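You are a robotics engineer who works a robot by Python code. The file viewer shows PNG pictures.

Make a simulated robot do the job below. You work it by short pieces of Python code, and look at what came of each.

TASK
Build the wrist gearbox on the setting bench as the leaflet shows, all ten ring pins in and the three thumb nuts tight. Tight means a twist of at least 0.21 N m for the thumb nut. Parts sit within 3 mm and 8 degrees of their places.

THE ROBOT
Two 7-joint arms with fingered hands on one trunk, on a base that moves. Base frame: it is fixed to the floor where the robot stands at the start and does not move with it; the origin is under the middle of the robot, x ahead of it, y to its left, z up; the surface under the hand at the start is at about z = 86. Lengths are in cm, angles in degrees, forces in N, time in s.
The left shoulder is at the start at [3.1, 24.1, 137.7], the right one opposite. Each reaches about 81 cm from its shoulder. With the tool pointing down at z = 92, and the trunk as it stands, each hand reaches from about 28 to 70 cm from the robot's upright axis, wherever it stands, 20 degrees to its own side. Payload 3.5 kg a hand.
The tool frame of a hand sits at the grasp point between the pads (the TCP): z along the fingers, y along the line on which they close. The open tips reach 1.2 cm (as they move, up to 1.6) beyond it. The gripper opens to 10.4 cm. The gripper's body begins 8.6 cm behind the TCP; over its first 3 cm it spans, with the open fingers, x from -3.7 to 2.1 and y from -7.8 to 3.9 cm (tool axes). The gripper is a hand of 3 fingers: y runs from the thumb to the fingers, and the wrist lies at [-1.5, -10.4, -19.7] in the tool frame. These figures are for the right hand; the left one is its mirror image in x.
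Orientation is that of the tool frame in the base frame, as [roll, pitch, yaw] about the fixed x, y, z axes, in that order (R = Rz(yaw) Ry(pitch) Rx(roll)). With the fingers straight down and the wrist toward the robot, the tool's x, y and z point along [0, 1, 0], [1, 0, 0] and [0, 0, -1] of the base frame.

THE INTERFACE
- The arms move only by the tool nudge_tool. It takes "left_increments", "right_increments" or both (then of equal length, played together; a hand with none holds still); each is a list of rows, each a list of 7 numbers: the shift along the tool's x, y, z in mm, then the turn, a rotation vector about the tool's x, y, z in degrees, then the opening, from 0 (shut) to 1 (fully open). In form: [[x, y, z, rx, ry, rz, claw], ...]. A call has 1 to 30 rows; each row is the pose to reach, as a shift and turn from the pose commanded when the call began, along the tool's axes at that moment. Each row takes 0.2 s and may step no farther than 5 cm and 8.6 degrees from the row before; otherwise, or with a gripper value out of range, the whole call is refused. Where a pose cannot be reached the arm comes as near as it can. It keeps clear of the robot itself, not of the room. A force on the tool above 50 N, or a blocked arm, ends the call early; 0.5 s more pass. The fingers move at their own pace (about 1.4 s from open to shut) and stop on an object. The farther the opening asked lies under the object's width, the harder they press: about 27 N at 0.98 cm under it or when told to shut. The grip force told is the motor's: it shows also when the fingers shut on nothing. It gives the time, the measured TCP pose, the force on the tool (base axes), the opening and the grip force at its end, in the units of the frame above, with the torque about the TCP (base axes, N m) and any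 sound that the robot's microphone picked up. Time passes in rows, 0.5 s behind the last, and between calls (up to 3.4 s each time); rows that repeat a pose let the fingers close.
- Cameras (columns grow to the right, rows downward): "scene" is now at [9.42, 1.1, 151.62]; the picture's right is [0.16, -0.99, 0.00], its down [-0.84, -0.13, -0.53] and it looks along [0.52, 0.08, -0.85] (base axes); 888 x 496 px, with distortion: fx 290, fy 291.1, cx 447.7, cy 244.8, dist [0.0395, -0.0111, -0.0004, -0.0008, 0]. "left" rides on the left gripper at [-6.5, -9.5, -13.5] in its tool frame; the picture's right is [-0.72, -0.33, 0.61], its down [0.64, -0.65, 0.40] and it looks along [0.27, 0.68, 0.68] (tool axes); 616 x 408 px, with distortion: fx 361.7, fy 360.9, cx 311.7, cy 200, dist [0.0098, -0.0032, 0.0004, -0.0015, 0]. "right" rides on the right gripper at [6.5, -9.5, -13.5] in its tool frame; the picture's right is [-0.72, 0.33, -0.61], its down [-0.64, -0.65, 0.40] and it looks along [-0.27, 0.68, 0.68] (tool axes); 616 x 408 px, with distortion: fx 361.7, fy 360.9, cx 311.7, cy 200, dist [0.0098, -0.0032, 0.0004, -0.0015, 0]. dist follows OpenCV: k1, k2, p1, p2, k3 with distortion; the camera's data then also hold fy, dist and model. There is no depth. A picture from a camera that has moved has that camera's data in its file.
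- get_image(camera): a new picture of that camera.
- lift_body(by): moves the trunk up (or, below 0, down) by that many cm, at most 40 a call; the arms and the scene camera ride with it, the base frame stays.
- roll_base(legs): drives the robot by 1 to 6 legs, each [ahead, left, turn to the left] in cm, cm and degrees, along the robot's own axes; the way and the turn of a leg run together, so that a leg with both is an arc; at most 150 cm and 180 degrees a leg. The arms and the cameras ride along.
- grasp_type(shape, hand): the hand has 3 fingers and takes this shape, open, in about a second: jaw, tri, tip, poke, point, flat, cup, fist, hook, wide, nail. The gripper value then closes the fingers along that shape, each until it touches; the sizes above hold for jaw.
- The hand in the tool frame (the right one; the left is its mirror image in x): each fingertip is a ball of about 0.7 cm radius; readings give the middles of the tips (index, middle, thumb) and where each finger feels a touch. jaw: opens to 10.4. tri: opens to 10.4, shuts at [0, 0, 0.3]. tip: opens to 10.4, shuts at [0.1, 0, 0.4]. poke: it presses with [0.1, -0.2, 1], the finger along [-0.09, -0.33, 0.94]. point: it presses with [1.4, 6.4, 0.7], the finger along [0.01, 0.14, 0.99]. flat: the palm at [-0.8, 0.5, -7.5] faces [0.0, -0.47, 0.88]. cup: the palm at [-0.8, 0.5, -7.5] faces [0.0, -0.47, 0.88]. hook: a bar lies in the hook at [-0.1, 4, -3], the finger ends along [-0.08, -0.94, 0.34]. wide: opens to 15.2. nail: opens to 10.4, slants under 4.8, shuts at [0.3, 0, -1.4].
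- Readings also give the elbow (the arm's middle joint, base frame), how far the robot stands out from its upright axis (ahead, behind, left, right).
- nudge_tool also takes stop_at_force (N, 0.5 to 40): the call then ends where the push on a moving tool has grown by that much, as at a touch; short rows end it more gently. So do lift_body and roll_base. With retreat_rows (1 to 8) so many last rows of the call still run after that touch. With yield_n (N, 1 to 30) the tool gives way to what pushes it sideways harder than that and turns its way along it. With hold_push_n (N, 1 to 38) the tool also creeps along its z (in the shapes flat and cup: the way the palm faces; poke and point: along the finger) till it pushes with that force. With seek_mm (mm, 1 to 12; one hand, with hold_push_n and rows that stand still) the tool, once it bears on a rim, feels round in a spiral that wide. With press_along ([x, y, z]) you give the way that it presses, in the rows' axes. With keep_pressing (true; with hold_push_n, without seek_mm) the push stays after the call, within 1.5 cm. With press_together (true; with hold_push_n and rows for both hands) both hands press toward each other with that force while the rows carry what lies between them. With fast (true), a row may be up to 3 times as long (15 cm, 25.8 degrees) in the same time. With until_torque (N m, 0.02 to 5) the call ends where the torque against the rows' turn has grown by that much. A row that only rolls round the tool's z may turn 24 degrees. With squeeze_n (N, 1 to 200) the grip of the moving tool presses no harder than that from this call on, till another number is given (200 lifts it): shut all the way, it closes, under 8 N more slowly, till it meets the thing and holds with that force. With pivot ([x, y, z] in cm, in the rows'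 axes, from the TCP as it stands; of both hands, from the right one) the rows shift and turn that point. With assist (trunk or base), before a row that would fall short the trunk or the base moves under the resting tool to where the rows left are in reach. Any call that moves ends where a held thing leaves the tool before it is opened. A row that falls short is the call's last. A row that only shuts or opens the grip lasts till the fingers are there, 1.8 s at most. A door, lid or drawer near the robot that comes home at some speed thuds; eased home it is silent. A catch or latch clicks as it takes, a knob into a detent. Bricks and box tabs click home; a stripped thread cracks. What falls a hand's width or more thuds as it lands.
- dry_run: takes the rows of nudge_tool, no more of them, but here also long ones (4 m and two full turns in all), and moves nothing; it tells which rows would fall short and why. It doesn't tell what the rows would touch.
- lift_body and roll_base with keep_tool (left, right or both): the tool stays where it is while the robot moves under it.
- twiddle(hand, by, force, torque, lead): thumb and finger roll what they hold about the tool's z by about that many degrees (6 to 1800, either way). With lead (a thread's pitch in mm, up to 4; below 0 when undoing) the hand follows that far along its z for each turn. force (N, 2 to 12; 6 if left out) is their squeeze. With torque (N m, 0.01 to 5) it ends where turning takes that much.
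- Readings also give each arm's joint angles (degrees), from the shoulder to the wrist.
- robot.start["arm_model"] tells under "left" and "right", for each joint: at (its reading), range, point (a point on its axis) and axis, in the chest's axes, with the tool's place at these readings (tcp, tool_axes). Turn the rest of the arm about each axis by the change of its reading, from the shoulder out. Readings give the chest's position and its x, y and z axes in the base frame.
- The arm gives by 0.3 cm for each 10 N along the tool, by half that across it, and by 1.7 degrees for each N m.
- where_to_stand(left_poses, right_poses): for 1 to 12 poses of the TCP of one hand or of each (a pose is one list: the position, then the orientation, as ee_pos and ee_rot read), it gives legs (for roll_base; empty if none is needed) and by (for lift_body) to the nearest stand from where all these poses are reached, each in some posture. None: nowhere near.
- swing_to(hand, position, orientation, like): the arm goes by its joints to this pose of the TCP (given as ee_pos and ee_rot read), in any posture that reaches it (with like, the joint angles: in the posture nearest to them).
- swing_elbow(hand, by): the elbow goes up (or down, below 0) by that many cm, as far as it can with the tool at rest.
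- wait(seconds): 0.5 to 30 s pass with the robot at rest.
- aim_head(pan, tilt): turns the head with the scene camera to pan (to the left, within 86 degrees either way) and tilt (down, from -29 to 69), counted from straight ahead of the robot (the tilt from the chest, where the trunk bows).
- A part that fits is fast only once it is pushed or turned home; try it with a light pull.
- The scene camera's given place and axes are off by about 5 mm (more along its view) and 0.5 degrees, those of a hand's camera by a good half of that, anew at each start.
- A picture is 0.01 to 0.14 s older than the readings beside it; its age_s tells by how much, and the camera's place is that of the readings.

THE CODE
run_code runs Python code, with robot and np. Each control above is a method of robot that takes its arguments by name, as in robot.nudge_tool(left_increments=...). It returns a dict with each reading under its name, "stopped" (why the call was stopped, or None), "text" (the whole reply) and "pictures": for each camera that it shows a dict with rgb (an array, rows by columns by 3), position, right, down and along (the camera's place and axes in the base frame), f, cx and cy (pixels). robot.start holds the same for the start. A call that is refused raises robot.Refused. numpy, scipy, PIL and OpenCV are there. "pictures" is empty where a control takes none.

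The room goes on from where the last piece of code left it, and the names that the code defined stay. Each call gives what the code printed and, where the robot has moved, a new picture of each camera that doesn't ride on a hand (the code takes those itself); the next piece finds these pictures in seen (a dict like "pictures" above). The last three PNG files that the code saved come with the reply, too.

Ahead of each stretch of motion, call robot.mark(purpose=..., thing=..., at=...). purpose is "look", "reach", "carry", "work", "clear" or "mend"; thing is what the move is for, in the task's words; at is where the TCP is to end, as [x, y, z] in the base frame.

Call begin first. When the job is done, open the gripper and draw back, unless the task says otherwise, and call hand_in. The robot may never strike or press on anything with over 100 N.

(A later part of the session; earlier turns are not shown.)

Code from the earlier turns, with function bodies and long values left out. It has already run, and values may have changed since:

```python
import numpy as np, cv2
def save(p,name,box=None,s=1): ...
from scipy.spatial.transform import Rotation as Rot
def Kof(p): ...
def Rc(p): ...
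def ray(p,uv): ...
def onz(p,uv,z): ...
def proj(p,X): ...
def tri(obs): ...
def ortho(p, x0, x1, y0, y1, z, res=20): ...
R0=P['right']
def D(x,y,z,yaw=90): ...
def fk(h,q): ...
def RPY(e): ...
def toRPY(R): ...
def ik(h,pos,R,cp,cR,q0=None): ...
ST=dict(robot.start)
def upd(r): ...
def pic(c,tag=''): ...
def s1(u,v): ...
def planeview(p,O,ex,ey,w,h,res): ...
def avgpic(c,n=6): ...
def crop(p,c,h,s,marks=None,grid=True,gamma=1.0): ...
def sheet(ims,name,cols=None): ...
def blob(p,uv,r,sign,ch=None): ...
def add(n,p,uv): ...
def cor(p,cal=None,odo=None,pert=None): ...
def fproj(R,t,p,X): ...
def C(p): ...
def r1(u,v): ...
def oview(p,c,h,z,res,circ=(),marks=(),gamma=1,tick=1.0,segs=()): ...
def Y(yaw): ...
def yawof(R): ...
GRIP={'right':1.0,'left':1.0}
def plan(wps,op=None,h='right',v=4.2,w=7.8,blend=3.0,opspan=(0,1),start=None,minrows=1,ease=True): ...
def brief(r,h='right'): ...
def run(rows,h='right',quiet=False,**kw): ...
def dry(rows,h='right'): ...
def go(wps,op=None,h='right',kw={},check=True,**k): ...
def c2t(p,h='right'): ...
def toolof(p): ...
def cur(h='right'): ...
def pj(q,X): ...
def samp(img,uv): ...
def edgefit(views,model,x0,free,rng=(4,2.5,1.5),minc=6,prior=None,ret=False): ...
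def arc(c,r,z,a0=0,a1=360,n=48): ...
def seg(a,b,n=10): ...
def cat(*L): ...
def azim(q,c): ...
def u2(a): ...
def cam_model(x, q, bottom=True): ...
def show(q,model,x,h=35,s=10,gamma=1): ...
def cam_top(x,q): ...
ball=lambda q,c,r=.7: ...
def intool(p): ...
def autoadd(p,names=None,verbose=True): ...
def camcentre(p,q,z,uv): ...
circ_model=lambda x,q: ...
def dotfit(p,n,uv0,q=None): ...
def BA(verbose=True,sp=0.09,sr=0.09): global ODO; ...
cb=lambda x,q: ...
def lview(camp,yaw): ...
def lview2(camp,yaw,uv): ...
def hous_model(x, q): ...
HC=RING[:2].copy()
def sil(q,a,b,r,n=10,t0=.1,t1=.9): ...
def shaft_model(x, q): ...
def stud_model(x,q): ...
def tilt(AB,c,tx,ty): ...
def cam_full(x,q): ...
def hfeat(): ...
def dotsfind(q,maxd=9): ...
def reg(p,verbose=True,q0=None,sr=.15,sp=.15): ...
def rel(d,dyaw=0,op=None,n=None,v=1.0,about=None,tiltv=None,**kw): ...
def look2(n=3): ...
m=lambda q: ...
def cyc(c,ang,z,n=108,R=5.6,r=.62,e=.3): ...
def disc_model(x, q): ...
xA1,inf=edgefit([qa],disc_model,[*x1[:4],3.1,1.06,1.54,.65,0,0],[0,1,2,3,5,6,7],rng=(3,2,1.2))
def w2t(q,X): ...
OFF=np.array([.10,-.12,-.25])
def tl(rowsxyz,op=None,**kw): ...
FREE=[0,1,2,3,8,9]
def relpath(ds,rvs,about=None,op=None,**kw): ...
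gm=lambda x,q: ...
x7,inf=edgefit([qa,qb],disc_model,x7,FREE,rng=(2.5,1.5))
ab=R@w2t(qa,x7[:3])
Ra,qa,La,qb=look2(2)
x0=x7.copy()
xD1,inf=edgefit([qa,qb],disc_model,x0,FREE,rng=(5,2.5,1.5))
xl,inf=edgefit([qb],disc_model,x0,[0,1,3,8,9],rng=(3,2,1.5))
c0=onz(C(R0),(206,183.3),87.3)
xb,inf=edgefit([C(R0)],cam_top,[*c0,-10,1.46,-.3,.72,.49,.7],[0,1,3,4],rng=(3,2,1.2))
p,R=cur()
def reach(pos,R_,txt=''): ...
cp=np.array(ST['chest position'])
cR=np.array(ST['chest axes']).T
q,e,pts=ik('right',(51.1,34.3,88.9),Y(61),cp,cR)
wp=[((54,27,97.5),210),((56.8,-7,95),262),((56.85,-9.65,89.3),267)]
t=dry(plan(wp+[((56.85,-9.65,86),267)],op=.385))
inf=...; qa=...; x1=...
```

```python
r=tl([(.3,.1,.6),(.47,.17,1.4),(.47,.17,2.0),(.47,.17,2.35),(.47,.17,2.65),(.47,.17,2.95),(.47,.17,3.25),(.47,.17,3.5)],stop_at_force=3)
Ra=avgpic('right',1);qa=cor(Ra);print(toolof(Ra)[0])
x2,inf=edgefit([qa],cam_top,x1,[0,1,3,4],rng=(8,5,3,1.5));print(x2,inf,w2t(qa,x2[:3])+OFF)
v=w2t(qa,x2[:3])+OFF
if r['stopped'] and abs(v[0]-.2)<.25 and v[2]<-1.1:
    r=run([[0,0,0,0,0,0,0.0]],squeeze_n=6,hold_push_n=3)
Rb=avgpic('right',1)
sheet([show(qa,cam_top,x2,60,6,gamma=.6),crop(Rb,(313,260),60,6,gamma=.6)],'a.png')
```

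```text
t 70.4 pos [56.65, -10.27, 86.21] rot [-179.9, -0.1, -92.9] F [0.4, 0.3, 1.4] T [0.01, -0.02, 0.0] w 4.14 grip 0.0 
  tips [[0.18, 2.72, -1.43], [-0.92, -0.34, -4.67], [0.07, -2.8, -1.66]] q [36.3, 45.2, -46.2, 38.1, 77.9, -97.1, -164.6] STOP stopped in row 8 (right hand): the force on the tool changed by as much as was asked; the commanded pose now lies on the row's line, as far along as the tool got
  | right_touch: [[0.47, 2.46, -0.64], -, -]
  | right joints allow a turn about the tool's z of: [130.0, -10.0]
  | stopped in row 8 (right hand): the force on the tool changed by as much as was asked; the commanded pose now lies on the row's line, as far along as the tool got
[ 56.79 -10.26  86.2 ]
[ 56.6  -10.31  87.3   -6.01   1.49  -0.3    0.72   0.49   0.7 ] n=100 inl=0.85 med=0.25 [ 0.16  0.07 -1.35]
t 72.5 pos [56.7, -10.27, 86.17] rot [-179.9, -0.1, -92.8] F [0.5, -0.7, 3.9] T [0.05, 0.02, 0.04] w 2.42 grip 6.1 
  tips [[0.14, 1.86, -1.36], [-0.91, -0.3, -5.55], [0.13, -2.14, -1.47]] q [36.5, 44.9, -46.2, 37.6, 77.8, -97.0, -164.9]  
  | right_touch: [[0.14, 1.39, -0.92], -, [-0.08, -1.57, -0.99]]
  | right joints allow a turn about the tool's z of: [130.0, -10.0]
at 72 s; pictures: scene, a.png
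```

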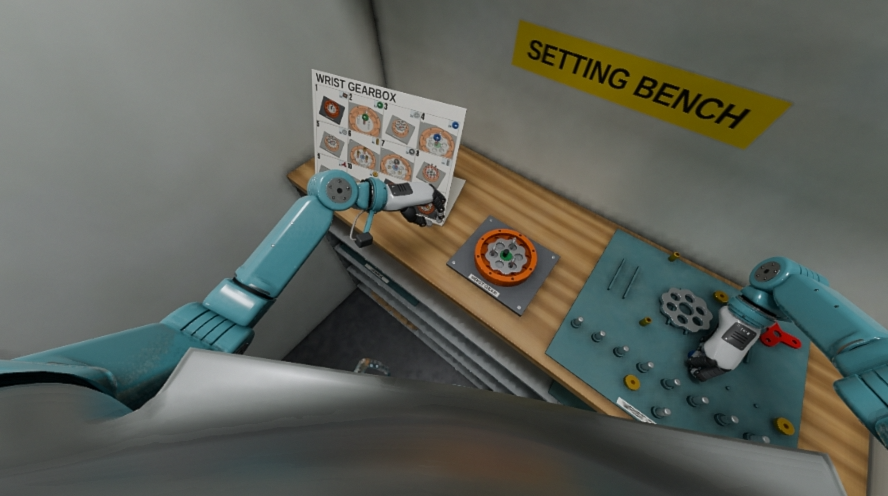

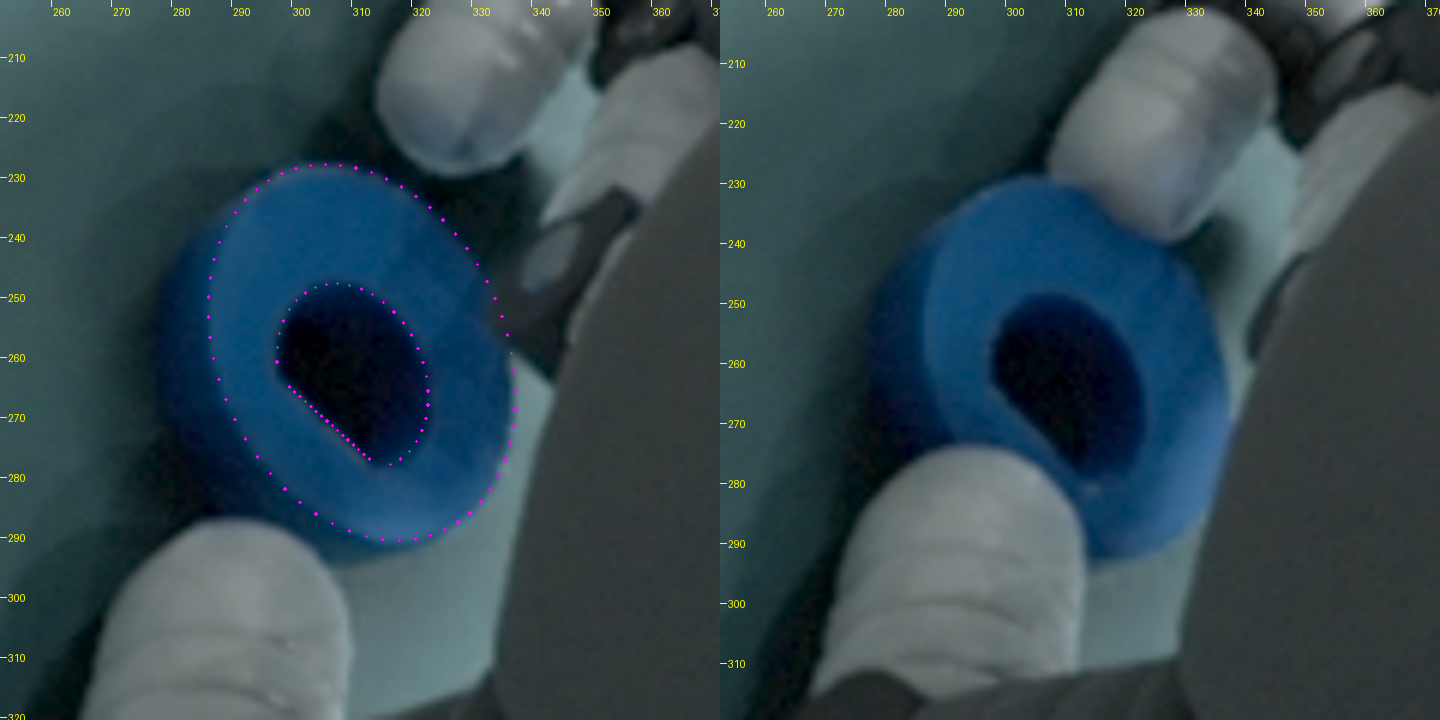

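```python
def plan(wps,op=None,h='right',v=4.2,w=7.8,blend=3.0,opspan=(0,1),start=None,minrows=1,ease=True,lead=(),tail=()):
    p0,R0_=cur(h) if start is None else start
    Ps=[p0];Rs=[R0_]
    for p,R in wps:
        Ps.append(np.array(p,float));Rs.append(Rs[-1] if R is None else (Y(R) if np.isscalar(R) else R))
    rv=[np.zeros(3)]
    for a,b in zip(Rs[:-1],Rs[1:]):
        d=Rot.from_matrix(b@R0_.T).as_rotvec();n=np.linalg.norm(d)
        if n>1e-6:
            alt=d*(n-2*np.pi)/n
            if np.linalg.norm(alt-rv[-1])<np.linalg.norm(d-rv[-1]): d=alt
        rv.append(d)
    Q=np.c_[np.array(Ps),np.degrees(rv)];pts=[Q[0]]
    for i in range(1,len(Q)-1):
        la=np.linalg.norm((Q[i]-Q[i-1])[:3])+1e-6;lb=np.linalg.norm((Q[i+1]-Q[i])[:3])+1e-6
        a=Q[i]+(Q[i-1]-Q[i])*min(.5,blend/la);b=Q[i]+(Q[i+1]-Q[i])*min(.5,blend/lb)
        for t in np.linspace(0,1,12): pts.append((1-t)**2*a+2*t*(1-t)*Q[i]+t*t*b)
    pts.append(Q[-1]);pts=np.array(pts);d=np.diff(pts,axis=0)
    c=np.r_[0,np.cumsum(np.maximum(np.linalg.norm(d[:,:3],axis=1)/v,np.linalg.norm(d[:,3:],axis=1)/w)+1e-9)]
    a=[x/v for x in lead] or ([.55] if ease else []);b=[x/v for x in tail] or ([.7,.3] if ease else [])
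    rest=c[-1]-sum(a)-sum(b)
    if rest<0: wts=np.array(a+b) if c[-1]>.6 and len(a+b) else np.ones(1)
    else: k=int(np.ceil(rest));wts=np.array(a+[rest/max(k,1)]*k+b)
    if len(wts)<minrows: wts=np.ones(minrows)
    n=len(wts);s=np.cumsum(wts)/wts.sum()*c[-1]
    out=np.array([np.interp(s,c,pts[:,k]) for k in range(6)]).T
    g0=GRIP[h];g1=g0 if op is None else op
    fr=np.clip(((np.arange(n)+1)/n-opspan[0])/(opspan[1]-opspan[0]),0,1);rows=[]
    for o,f in zip(out,fr):
        Rr=Rot.from_rotvec(np.radians(o[3:])).as_matrix()@R0_
        rows.append([*(R0_.T@(o[:3]-p0)*10),*np.degrees(Rot.from_matrix(R0_.T@Rr).as_rotvec()),g0+(g1-g0)*f])
    return [[float(x) for x in r] for r in rows]
qa=cor(Rb);x3,inf=edgefit([qa],cam_top,x2,[0,1,3,4],rng=(5,3,1.5));print(x3,inf)
p,R=cur();dA=(271.05-x3[3])%360-360;Rt=RPY([0,0,dA])@R
hv=w2t(qa,[*(x3[:2]+.3*u2(x3[3])),x3[2]]);tg_=np.array([*HC,94.3])-Rt@hv;print(dA,tg_,toRPY(Rt))
robot.mark(purpose="carry",thing="blue cam",at=[float(tg_[0]),float(tg_[1]),89.3])
r=go([((p[0],p[1],93),None),((tg_[0]+.5,tg_[1]-4,95.3),RPY([0,0,7])@Rt),((*tg_[:2],94.8),Rt),(tg_,Rt)],lead=(.4,.8,1.2,2),blend=2.5)
Ra,qa,La,qb=look2(2)
x0=np.array([HC[0],HC[1]+.3,94.3,271,1.47,-.3,.72,.49,.75,0,0])
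xc,inf=edgefit([qa],cam_full,x0,[0,1,3],rng=(8,5,3));
xc,inf=edgefit([qa,qb],cam_full,xc,[0,1,2,3,4,9,10],rng=(4,3,2,1.2));print('cam',xc,inf)
print('hole',xc[:2]+u2(xc[3])*.3-HC)
sheet([show(qa,cam_full,xc,45,10,gamma=.6),show(qb,cam_full,xc,30,15,gamma=.6)],'a.png')
```

```text
[ 56.72 -10.27  87.3  -11.15   1.49  -0.3    0.72   0.49   0.7 ] n=91 inl=0.77 med=0.23
-77.79777438431375 [51.18 34.33 93.16] [-179.72   -0.12 -170.66]
t 76.4 pos [51.15, 34.34, 93.26] rot [-179.9, 0.0, -170.5] F [-0.6, -0.1, -0.5] T [0.01, 0.02, -0.02] w 2.42 grip 6.0 
  tips [[0.13, 1.96, -1.32], [-0.9, -0.2, -5.92], [0.13, -2.07, -1.57]] q [35.9, 17.1, -41.5, 73.7, 57.7, -62.8, -42.7]  
  | right_touch: [[0.0, 1.41, -1.1], -, [-0.24, -1.65, -0.98]]
  | right joints allow a turn about the tool's z of: [90.0, -50.0]
reg right dots [5, 6, 7] edges 253 d [-0.06 -0.07 -0.02  0.18  0.04 -0.09] dot rms 0.08
reg left dots [] edges 369 d [-0.02  0.    0.04 -0.02 -0.    0.01] dot rms -1.00
cam [ 51.35  34.44  94.28 277.11   1.45  -0.3    0.72   0.49   0.75   2.42   1.2 ] n=223 inl=0.65 med=0.36
hole [ 0.24 -0.  ]
at 76 s; pictures: scene, a.png
```

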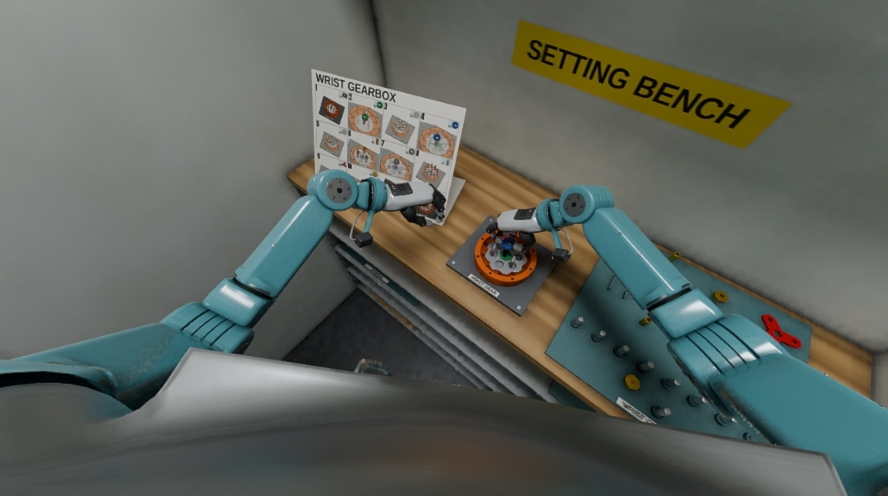

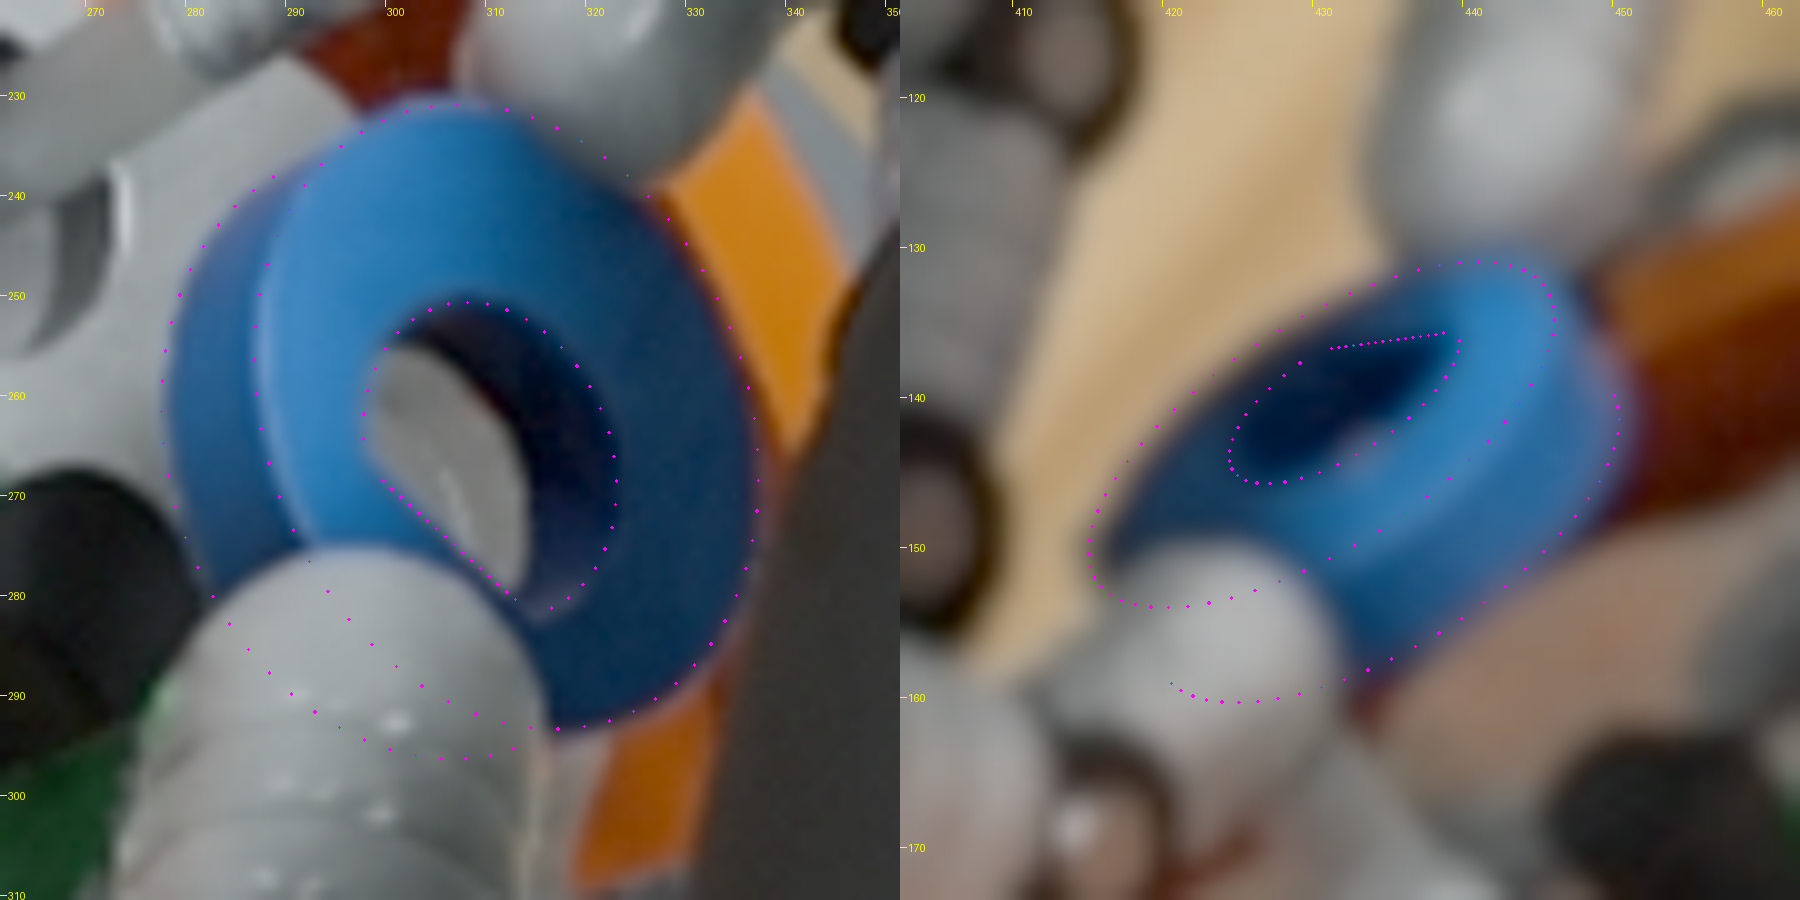

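```python
p,R=cur();hole=np.r_[xc[:2]+u2(xc[3])*.3,xc[2]];ab=R@w2t(qa,hole);d=HC-hole[:2];dyaw=271.3-xc[3]
r=relpath([[*(d*.8),-.4],[*d,-1.1],[*d,-1.8],[*d,-2.2]],[[0,0,dyaw*.8]]+[[0,0,dyaw]]*3,ab)
Ra,qa,La,qb=look2(2)
x0=xc.copy();x0[:4]=[HC[0],HC[1]+.3,xc[2]-2.2,271]
xc,inf=edgefit([qa],cam_full,x0,[0,1,3],rng=(5,3));
xc,inf=edgefit([qa,qb],cam_full,xc,[0,1,2,3,4,9,10],rng=(3,2,1.2));print('cam',xc,inf)
print('hole',xc[:2]+u2(xc[3])*.3-HC)
sheet([crop(Ra,(305,262),45,10,m(qa),gamma=.6),crop(La,(448,162),30,15,m(qb),gamma=.6)],'a.png')
```

```text
t 77.7 pos [50.98, 34.3, 90.98] rot [-179.9, 0.0, -176.6] F [-0.3, -0.1, -0.4] T [-0.01, 0.01, 0.01] w 2.42 grip 6.2 
  tips [[0.13, 1.96, -1.32], [-0.9, -0.2, -5.92], [0.13, -2.07, -1.57]] q [33.2, 16.4, -41.3, 72.9, 53.2, -58.2, -37.7]  
  | right_touch: [[0.08, 1.38, -1.09], -, [-0.23, -1.65, -0.91]]
  | right joints allow a turn about the tool's z of: [80.0, -50.0]
reg right dots [5, 6, 7] edges 221 d [ 0.02 -0.06  0.04  0.24  0.02 -0.04] dot rms 0.06
reg left dots [] edges 353 d [-0.01  0.01  0.04 -0.02  0.02  0.01] dot rms -1.00
cam [ 51.22  34.46  91.96 271.62   1.48  -0.3    0.72   0.49   0.75  -1.3    0.8 ] n=242 inl=0.62 med=0.34
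hole [0.09 0.01]
at 78 s; pictures: scene, a.png
```

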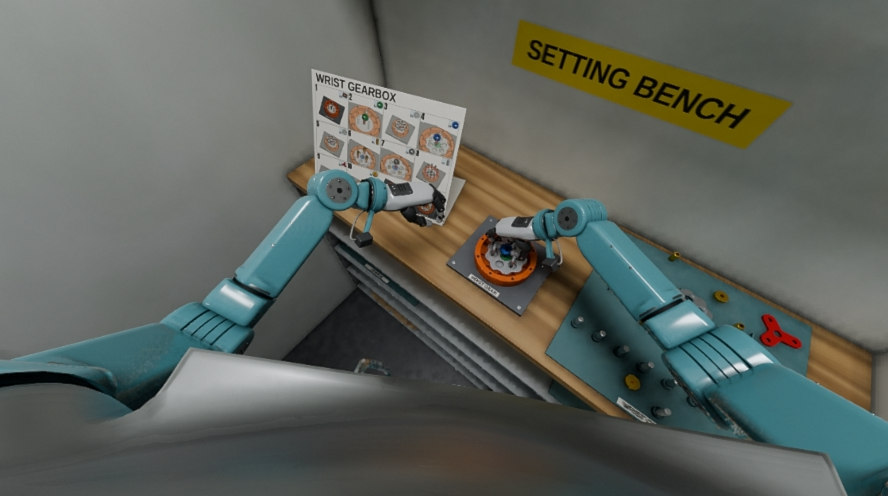

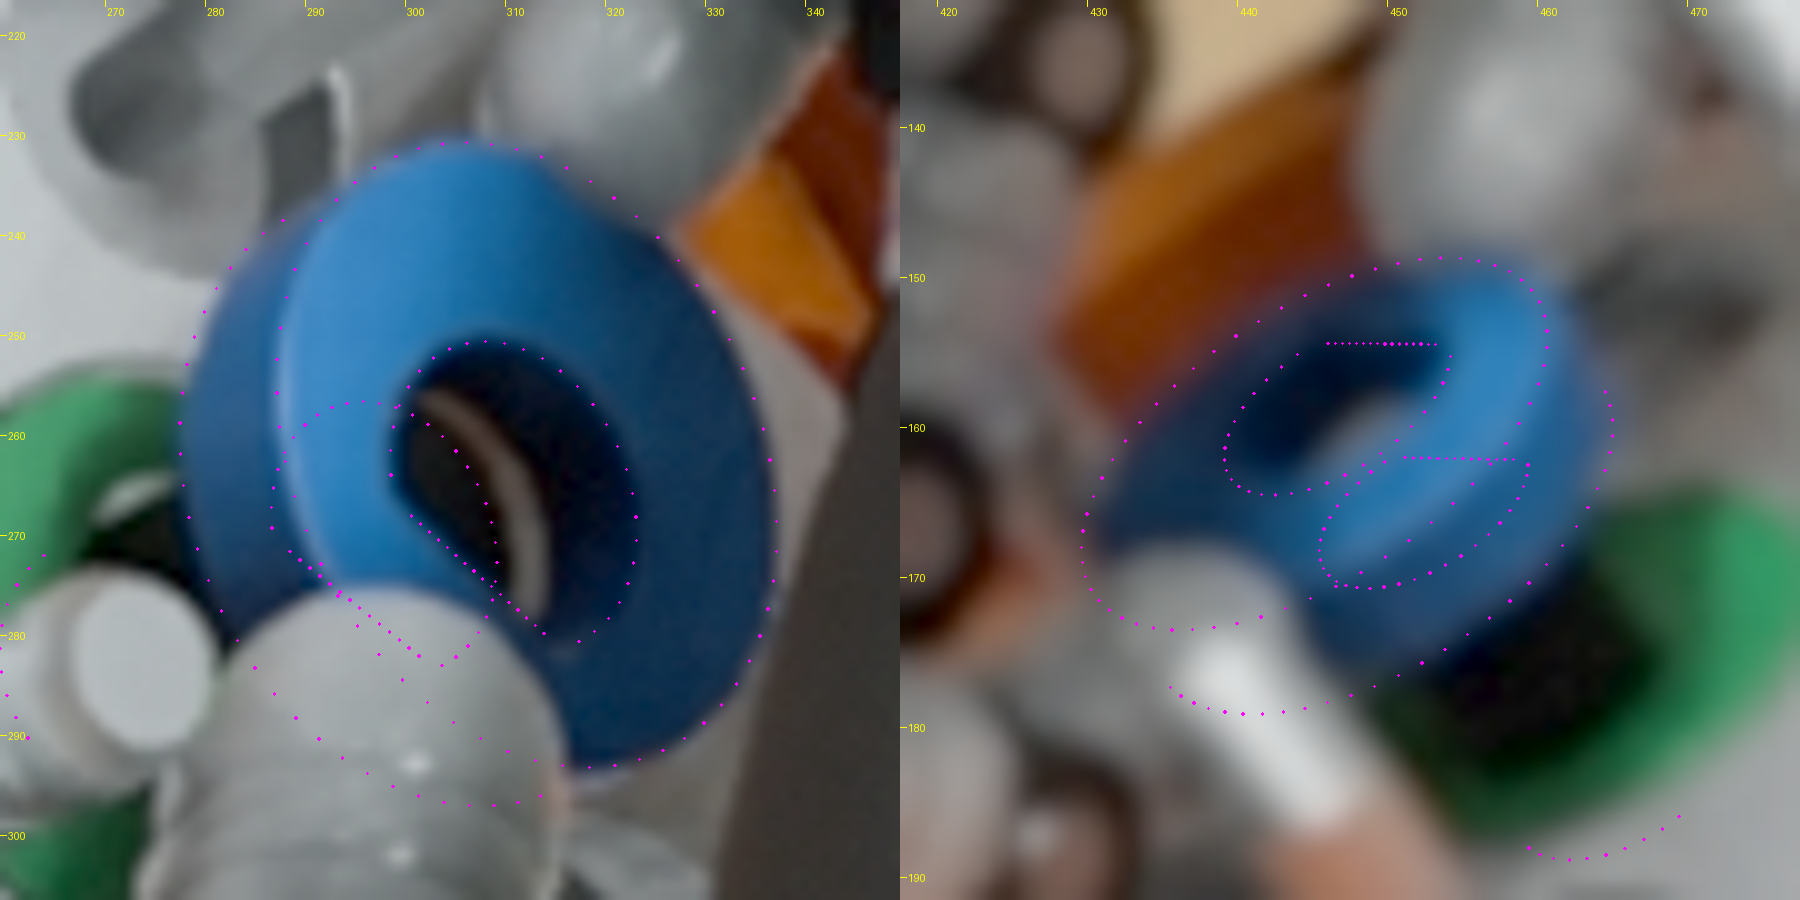

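```python
zs=[-.08,-.18,-.3,-.45,-.7,-1.0,-1.3,-1.55,-1.75]
r=relpath([[-.07,0,z] for z in zs],[[0,0,0]]*len(zs),stop_at_force=3.5)
z0=qa['position'][2]
Ra,qa,La,qb=look2(2)
x0=xc.copy();x0[2]+=qa['position'][2]-z0
xc,inf=edgefit([qa,qb],cam_full,x0,[0,1,2,3,4,9,10],rng=(4,3,2,1.2));print('cam',xc,inf)
print('hole',xc[:2]+u2(xc[3])*.3-HC)
sheet([crop(Ra,(305,262),45,8,m(qa),gamma=.6),crop(La,(452,170),30,12,m(qb),gamma=.6)],'a.png')
```

```text
t 79.8 pos [50.82, 34.43, 89.4] rot [-179.9, 0.0, -176.6] F [1.7, 0.2, 1.0] T [-0.03, 0.0, -0.01] w 2.31 grip 5.9 
  tips [[0.26, 1.8, -1.24], [-0.88, -0.22, -5.84], [0.15, -2.18, -1.43]] q [32.8, 15.2, -41.6, 69.4, 53.6, -55.8, -40.1]  
  | right_touch: [[0.05, 1.39, -0.97], -, [-0.14, -1.62, -0.84]]
  | right joints allow a turn about the tool's z of: [70.0, -40.0]
reg right dots [5, 6, 7] edges 217 d [ 0.04 -0.07  0.02  0.17  0.03 -0.07] dot rms 0.06
reg left dots [3] edges 355 d [-0.    0.02  0.01 -0.01  0.01  0.01] dot rms 0.13
cam [ 51.1   34.42  90.28 289.19   1.45  -0.3    0.72   0.49   0.75   3.83  -0.29] n=196 inl=0.57 med=0.40
hole [ 0.06 -0.01]
at 80 s; pictures: scene, a.png
```

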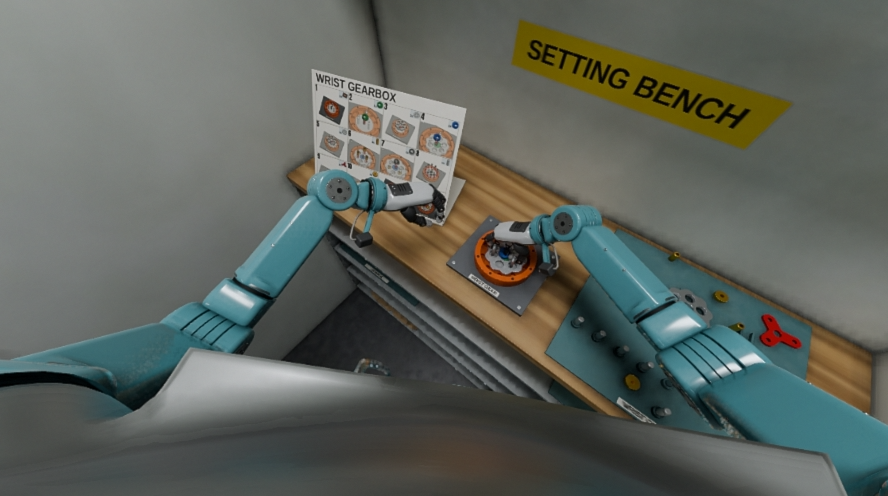

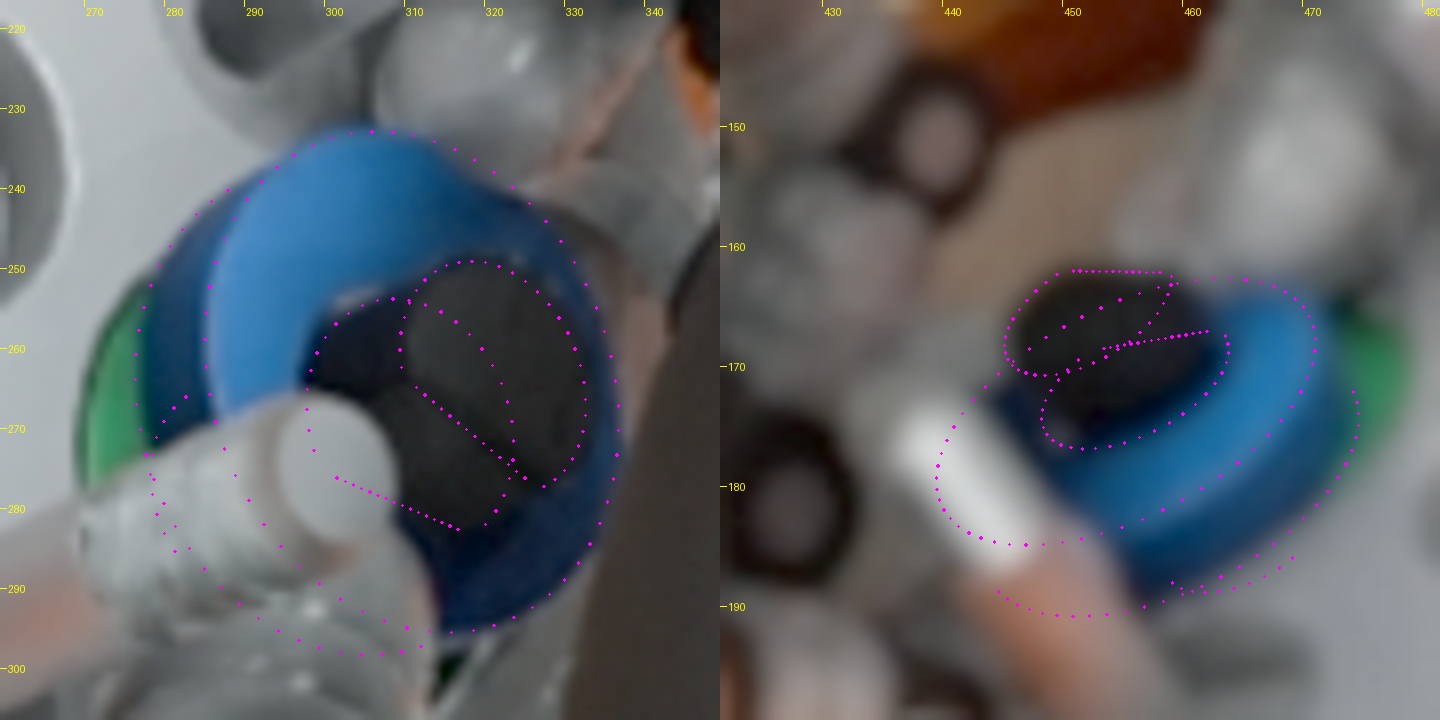

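```python
robot.mark(purpose="clear",thing="blue cam",at=[50.9,34.4,95.3])
rows=[[0,0,0,0,0,0,.30],[0,0,-1,0,0,0,.34],[0,0,-5,0,0,0,.34],[0,0,-15,0,0,0,.34],[0,0,-37,0,0,0,.34],[0,0,-60,0,0,0,.34]]
r=run(rows,squeeze_n=20,quiet=True)
Ra,qa,La,qb=look2(2)
x0=xc.copy();x0[2]=90.25;x0[3]=271;x0[9:]=0
xb_in,inf=edgefit([qa,qb],cam_full,x0,[0,1,2],rng=(3,2,1.2));print('cam',xb_in,inf,xb_in[:2]-HC)
xc=xb_in
sheet([crop(Ra,pj(qa,xc[:3])[0],45,8,m(qa),gamma=.6),crop(La,(452,175),45,8,m(qb),gamma=.6)],'b.png')
robot.mark(purpose="reach",thing="second cycloid disc",at=[64.5,-5.1,88.6])
r=upd(robot.grasp_type(shape="tip",hand="right"));GRIP['right']=1.0
r=go([((54,27,96.5),170),((63.5,-2,94.5),102),((64.55,-5.25,91.3),97.55)],op=.692,opspan=(0,.5))
Ra=avgpic('right',2);qa=cor(Ra);print(toolof(Ra)[0])
x0=xA1.copy();x0[:4]=[65.75,-4.8,88.3,91.1]
x1,inf=edgefit([qa],disc_model,x0,[0,1,3],rng=(9,6,4));x1,inf=edgefit([qa],disc_model,x1,[0,1,2,3],rng=(4,2.5,1.5));print(x1,inf)
def dB(qa,x1): print('disc in tool',w2t(qa,x1[:3])+OFF,'hole',w2t(qa,[*(x1[:2]+3.1*u2(x1[3]-90)),x1[2]])+OFF,'valley',w2t(qa,[*(x1[:2]+4.65*u2(x1[3]+100)),x1[2]])+OFF)
dB(qa,x1)
sheet([show(qa,disc_model,x1,110,4)],'a.png')
```

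```text
reg right dots [0, 5, 6, 7] edges 277 d [-0.04 -0.07  0.05  0.11 -0.1  -0.12] dot rms 0.06
reg left dots [3] edges 401 d [ 0.01  0.05  0.02 -0.    0.01  0.02] dot rms 0.24
cam [ 51.1   34.43  90.29 271.     1.45  -0.3    0.72   0.49   0.75   0.     0.  ] n=214 inl=0.60 med=0.37 [-0.05  0.28]
t 86.5 pos [64.45, -5.46, 90.98] rot [-180.0, -0.1, 97.6] F [-0.6, -0.3, -0.3] T [0.0, 0.01, 0.04] w 7.19 grip 0.1 
  tips [[-0.05, 4.27, 0.44], [-0.92, -0.29, -4.66], [0.03, -4.44, 0.3]] q [-8.8, 40.2, 5.0, 94.8, 23.7, -52.6, 28.6]  
  | right joints allow a turn about the tool's z of: [150.0, -110.0]
[64.44 -5.38 91.04]
[65.86 -4.77 88.26 91.13  3.1   1.05  1.54  0.67  0.    0.  ] n=204 inl=0.87 med=0.14
disc in tool [0.51 1.37 2.53] hole [0.17 4.45 2.53] valley [ 0.22 -3.27  2.53]
at 86 s; pictures: scene, b.png, a.png
```

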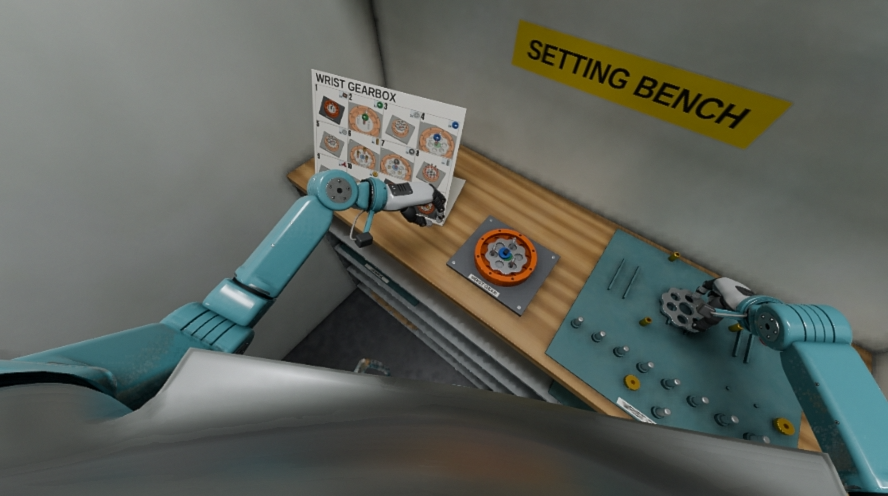

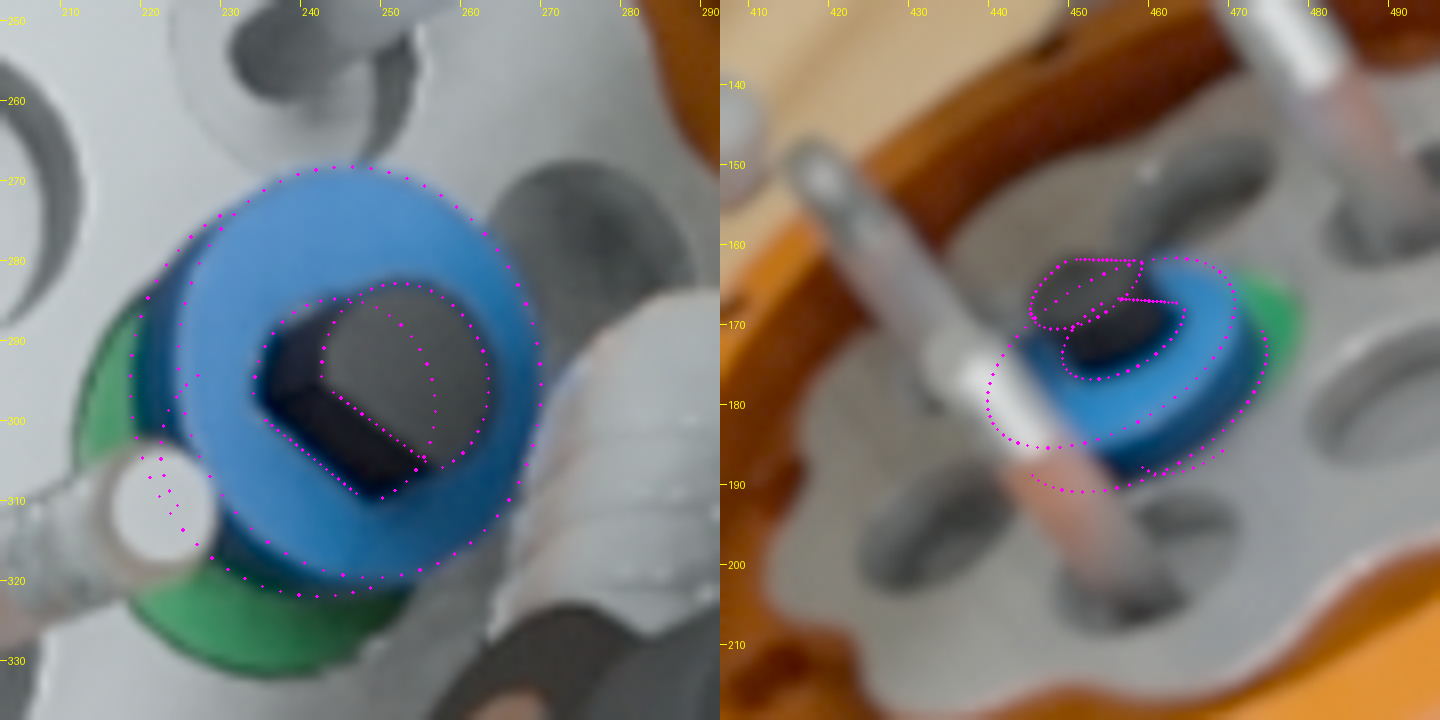

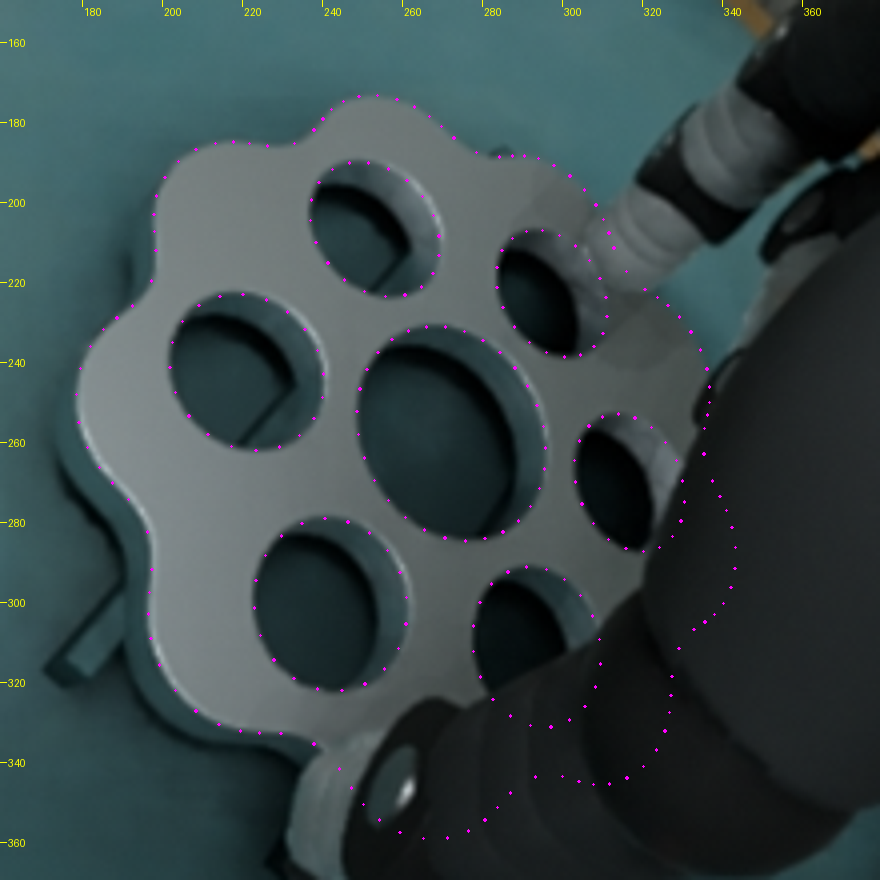

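```python
r=tl([(.25,.08,.45),(.32,.1,.95),(.32,.1,1.4),(.32,.1,1.8),(.32,.1,2.2),(.32,.1,2.5)],stop_at_force=3.5)
Ra=avgpic('right',1);qa=cor(Ra)
x0=x1.copy();x1,inf=edgefit([qa],disc_model,x0,[0,1,3],rng=(7,4));x1,inf=edgefit([qa],disc_model,x1,[0,1,2,3],rng=(4,2.5,1.5));print(x1,inf);dB(qa,x1)
v=w2t(qa,x1[:3])+OFF
if v[2]<.17:
    r=run([[0,0,0,0,0,0,.5]]*2,squeeze_n=20)
    Ra=avgpic('right',1);qa=cor(Ra);x1,inf=edgefit([qa],disc_model,x1,[0,1,2,3],rng=(4,2.5,1.5));print(x1,inf);dB(qa,x1)
sheet([show(qa,disc_model,x1,120,4,gamma=.7)],'a.png')
```

```text
t 88.0 pos [64.52, -5.1, 88.57] rot [-180.0, 0.0, 97.7] F [-0.3, -0.6, 0.0] T [0.01, -0.01, 0.02] w 7.19 grip 0.0 
  tips [[-0.05, 4.27, 0.44], [-0.92, -0.29, -4.66], [0.03, -4.44, 0.3]] q [-7.2, 38.2, 3.1, 90.3, 22.0, -49.1, 27.8]  
  | right joints allow a turn about the tool's z of: [140.0, -100.0]
[66.01 -4.83 88.08 91.03  3.1   1.05  1.54  0.67  0.    0.  ] n=166 inl=0.82 med=0.24
disc in tool [0.26 1.28 0.16] hole [-0.09  4.36  0.17] valley [-0.02 -3.37  0.16]
t 89.3 pos [64.5, -5.09, 88.58] rot [179.9, 0.0, 97.7] F [-0.4, 0.2, -0.4] T [-0.01, 0.01, -0.01] w 6.13 grip 19.6 
  tips [[-0.01, 3.76, 0.38], [-0.89, -0.29, -5.27], [-0.03, -3.82, 0.29]] q [-7.3, 38.1, 3.1, 90.3, 22.0, -49.1, 27.8]  
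  | right_mean force: [-0.08, -0.16, 0.0]
  | right_touch: [[0.03, 3.39, 0.38], -, [0.08, -3.47, 0.31]]
  | right joints allow a turn about the tool's z of: [140.0, -100.0]
[65.99 -4.72 88.1  90.51  3.1   1.05  1.54  0.67  0.    0.  ] n=169 inl=0.85 med=0.21
disc in tool [0.35 1.29 0.16] hole [-0.03  4.36  0.16] valley [ 0.11 -3.36  0.15]
at 89 s; pictures: scene, a.png
```

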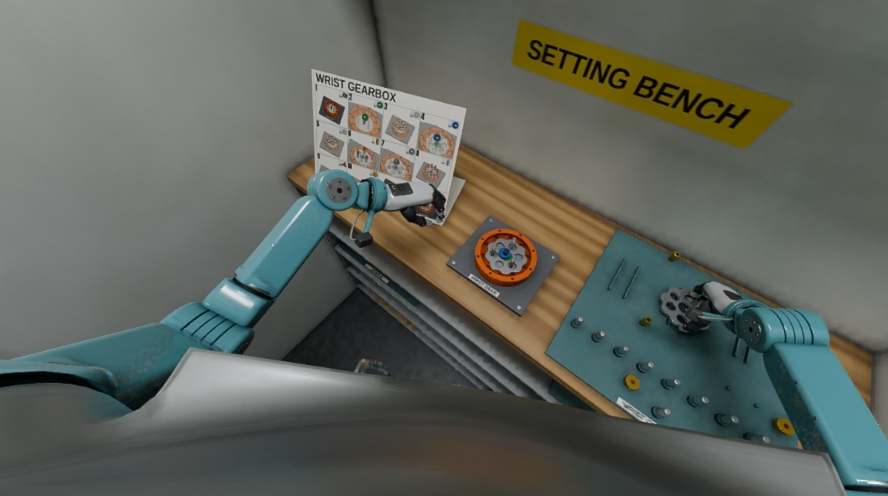

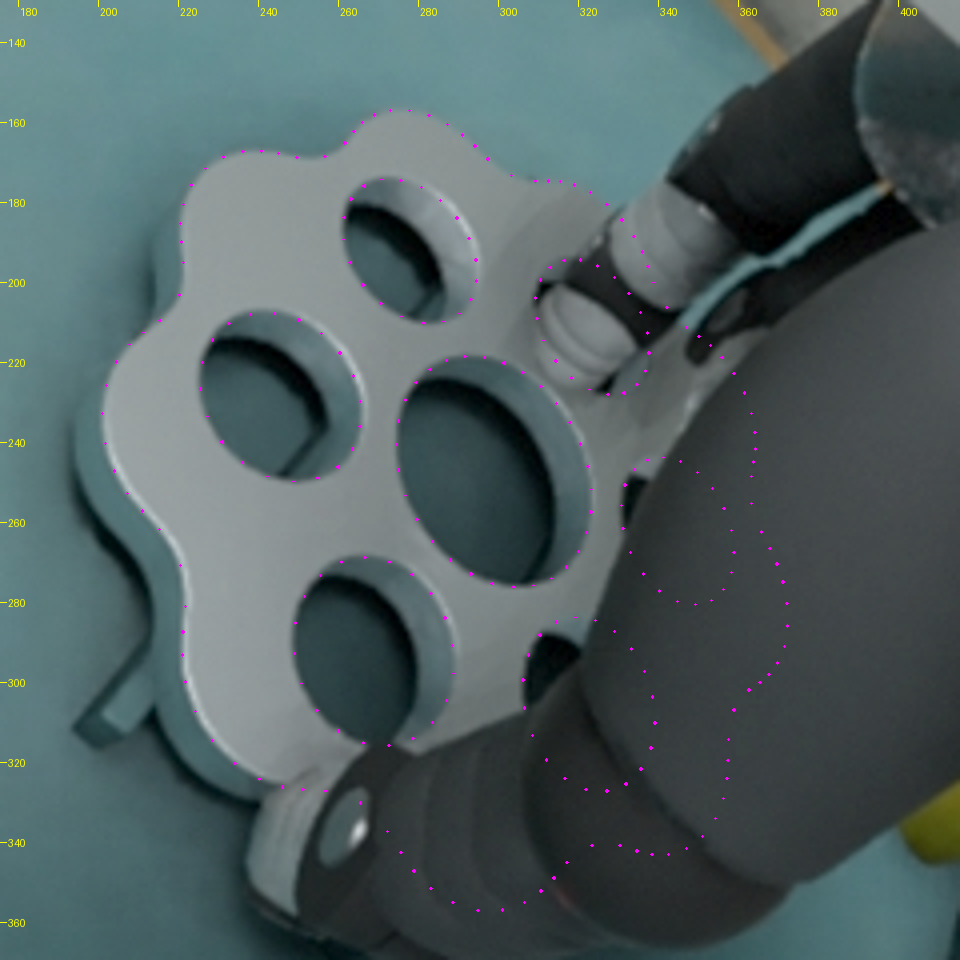

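```python
p,R=cur();dv=w2t(qa,x1[:3])
A=RPY([0,0,60.4])@Rot.from_rotvec(np.radians(3)*R[:,1]).as_matrix()
Rt=A@R;tg_=np.array([51.05,34.43,95.0])-Rt@dv;print(tg_,toRPY(Rt))
robot.mark(purpose="carry",thing="second cycloid disc",at=[float(tg_[0]),float(tg_[1]),90.9])
r=go([((p[0],p[1],95),None),((tg_[0]+1,tg_[1]-5,97.3),RPY([0,0,-6])@Rt),((*tg_[:2],96.8),Rt),(tg_,Rt)],v=3.8,w=7,lead=(.4,.8,1.3,2.2),blend=2.5)
Ra,qa,La,qb=look2(1)
x0=x1.copy();x0[:3]=[51.1,34.43,94.85];x0[3]=271.05;x0[8:]=0
x4,inf=edgefit([qa],disc_model,x0,FREE,rng=(8,6,4,2.5,1.5));print(x4,inf)
x4,inf=edgefit([qa,qb],disc_model,x4,FREE,rng=(2.5,1.5));print(x4,inf,w2t(qa,x4[:3])+OFF)
sheet([show(qa,disc_model,x4,130,3,gamma=.7),show(qb,disc_model,x4,78,5,gamma=.7)],'a.png')
```

```text
[50.77 33.02 95.39] [179.88  -3.05 157.99]
t 93.2 pos [50.76, 33.07, 95.53] rot [-179.8, -3.3, 157.9] F [0.2, -0.3, -3.2] T [-0.05, 0.02, 0.02] w 6.07 grip 19.9 
  tips [[-0.01, 3.76, 0.38], [-0.87, -0.29, -5.98], [-0.03, -3.82, 0.29]] q [26.5, 18.5, -36.7, 92.2, 32.9, -64.6, -0.5]  
  | right_touch: [[0.02, 3.26, 0.41], -, [0.01, -3.47, 0.32]]
  | right joints allow a turn about the tool's z of: [70.0, -90.0]
reg right dots [3, 5, 6, 7] edges 278 d [ 0.08  0.04  0.05  0.07 -0.03 -0.06] dot rms 0.07
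reg left dots [] edges 340 d [-0.02 -0.02  0.04 -0.02  0.02  0.01] dot rms -1.00
[ 51.16  34.55  94.91 271.4    3.1    1.05   1.54   0.67  -1.37  -1.01] n=170 inl=0.77 med=0.25
[ 51.16  34.56  94.91 271.29   3.1    1.05   1.54   0.67  -1.62  -1.31] n=397 inl=0.72 med=0.26 [0.39 1.33 0.3 ]
at 93 s; pictures: scene, a.png
```

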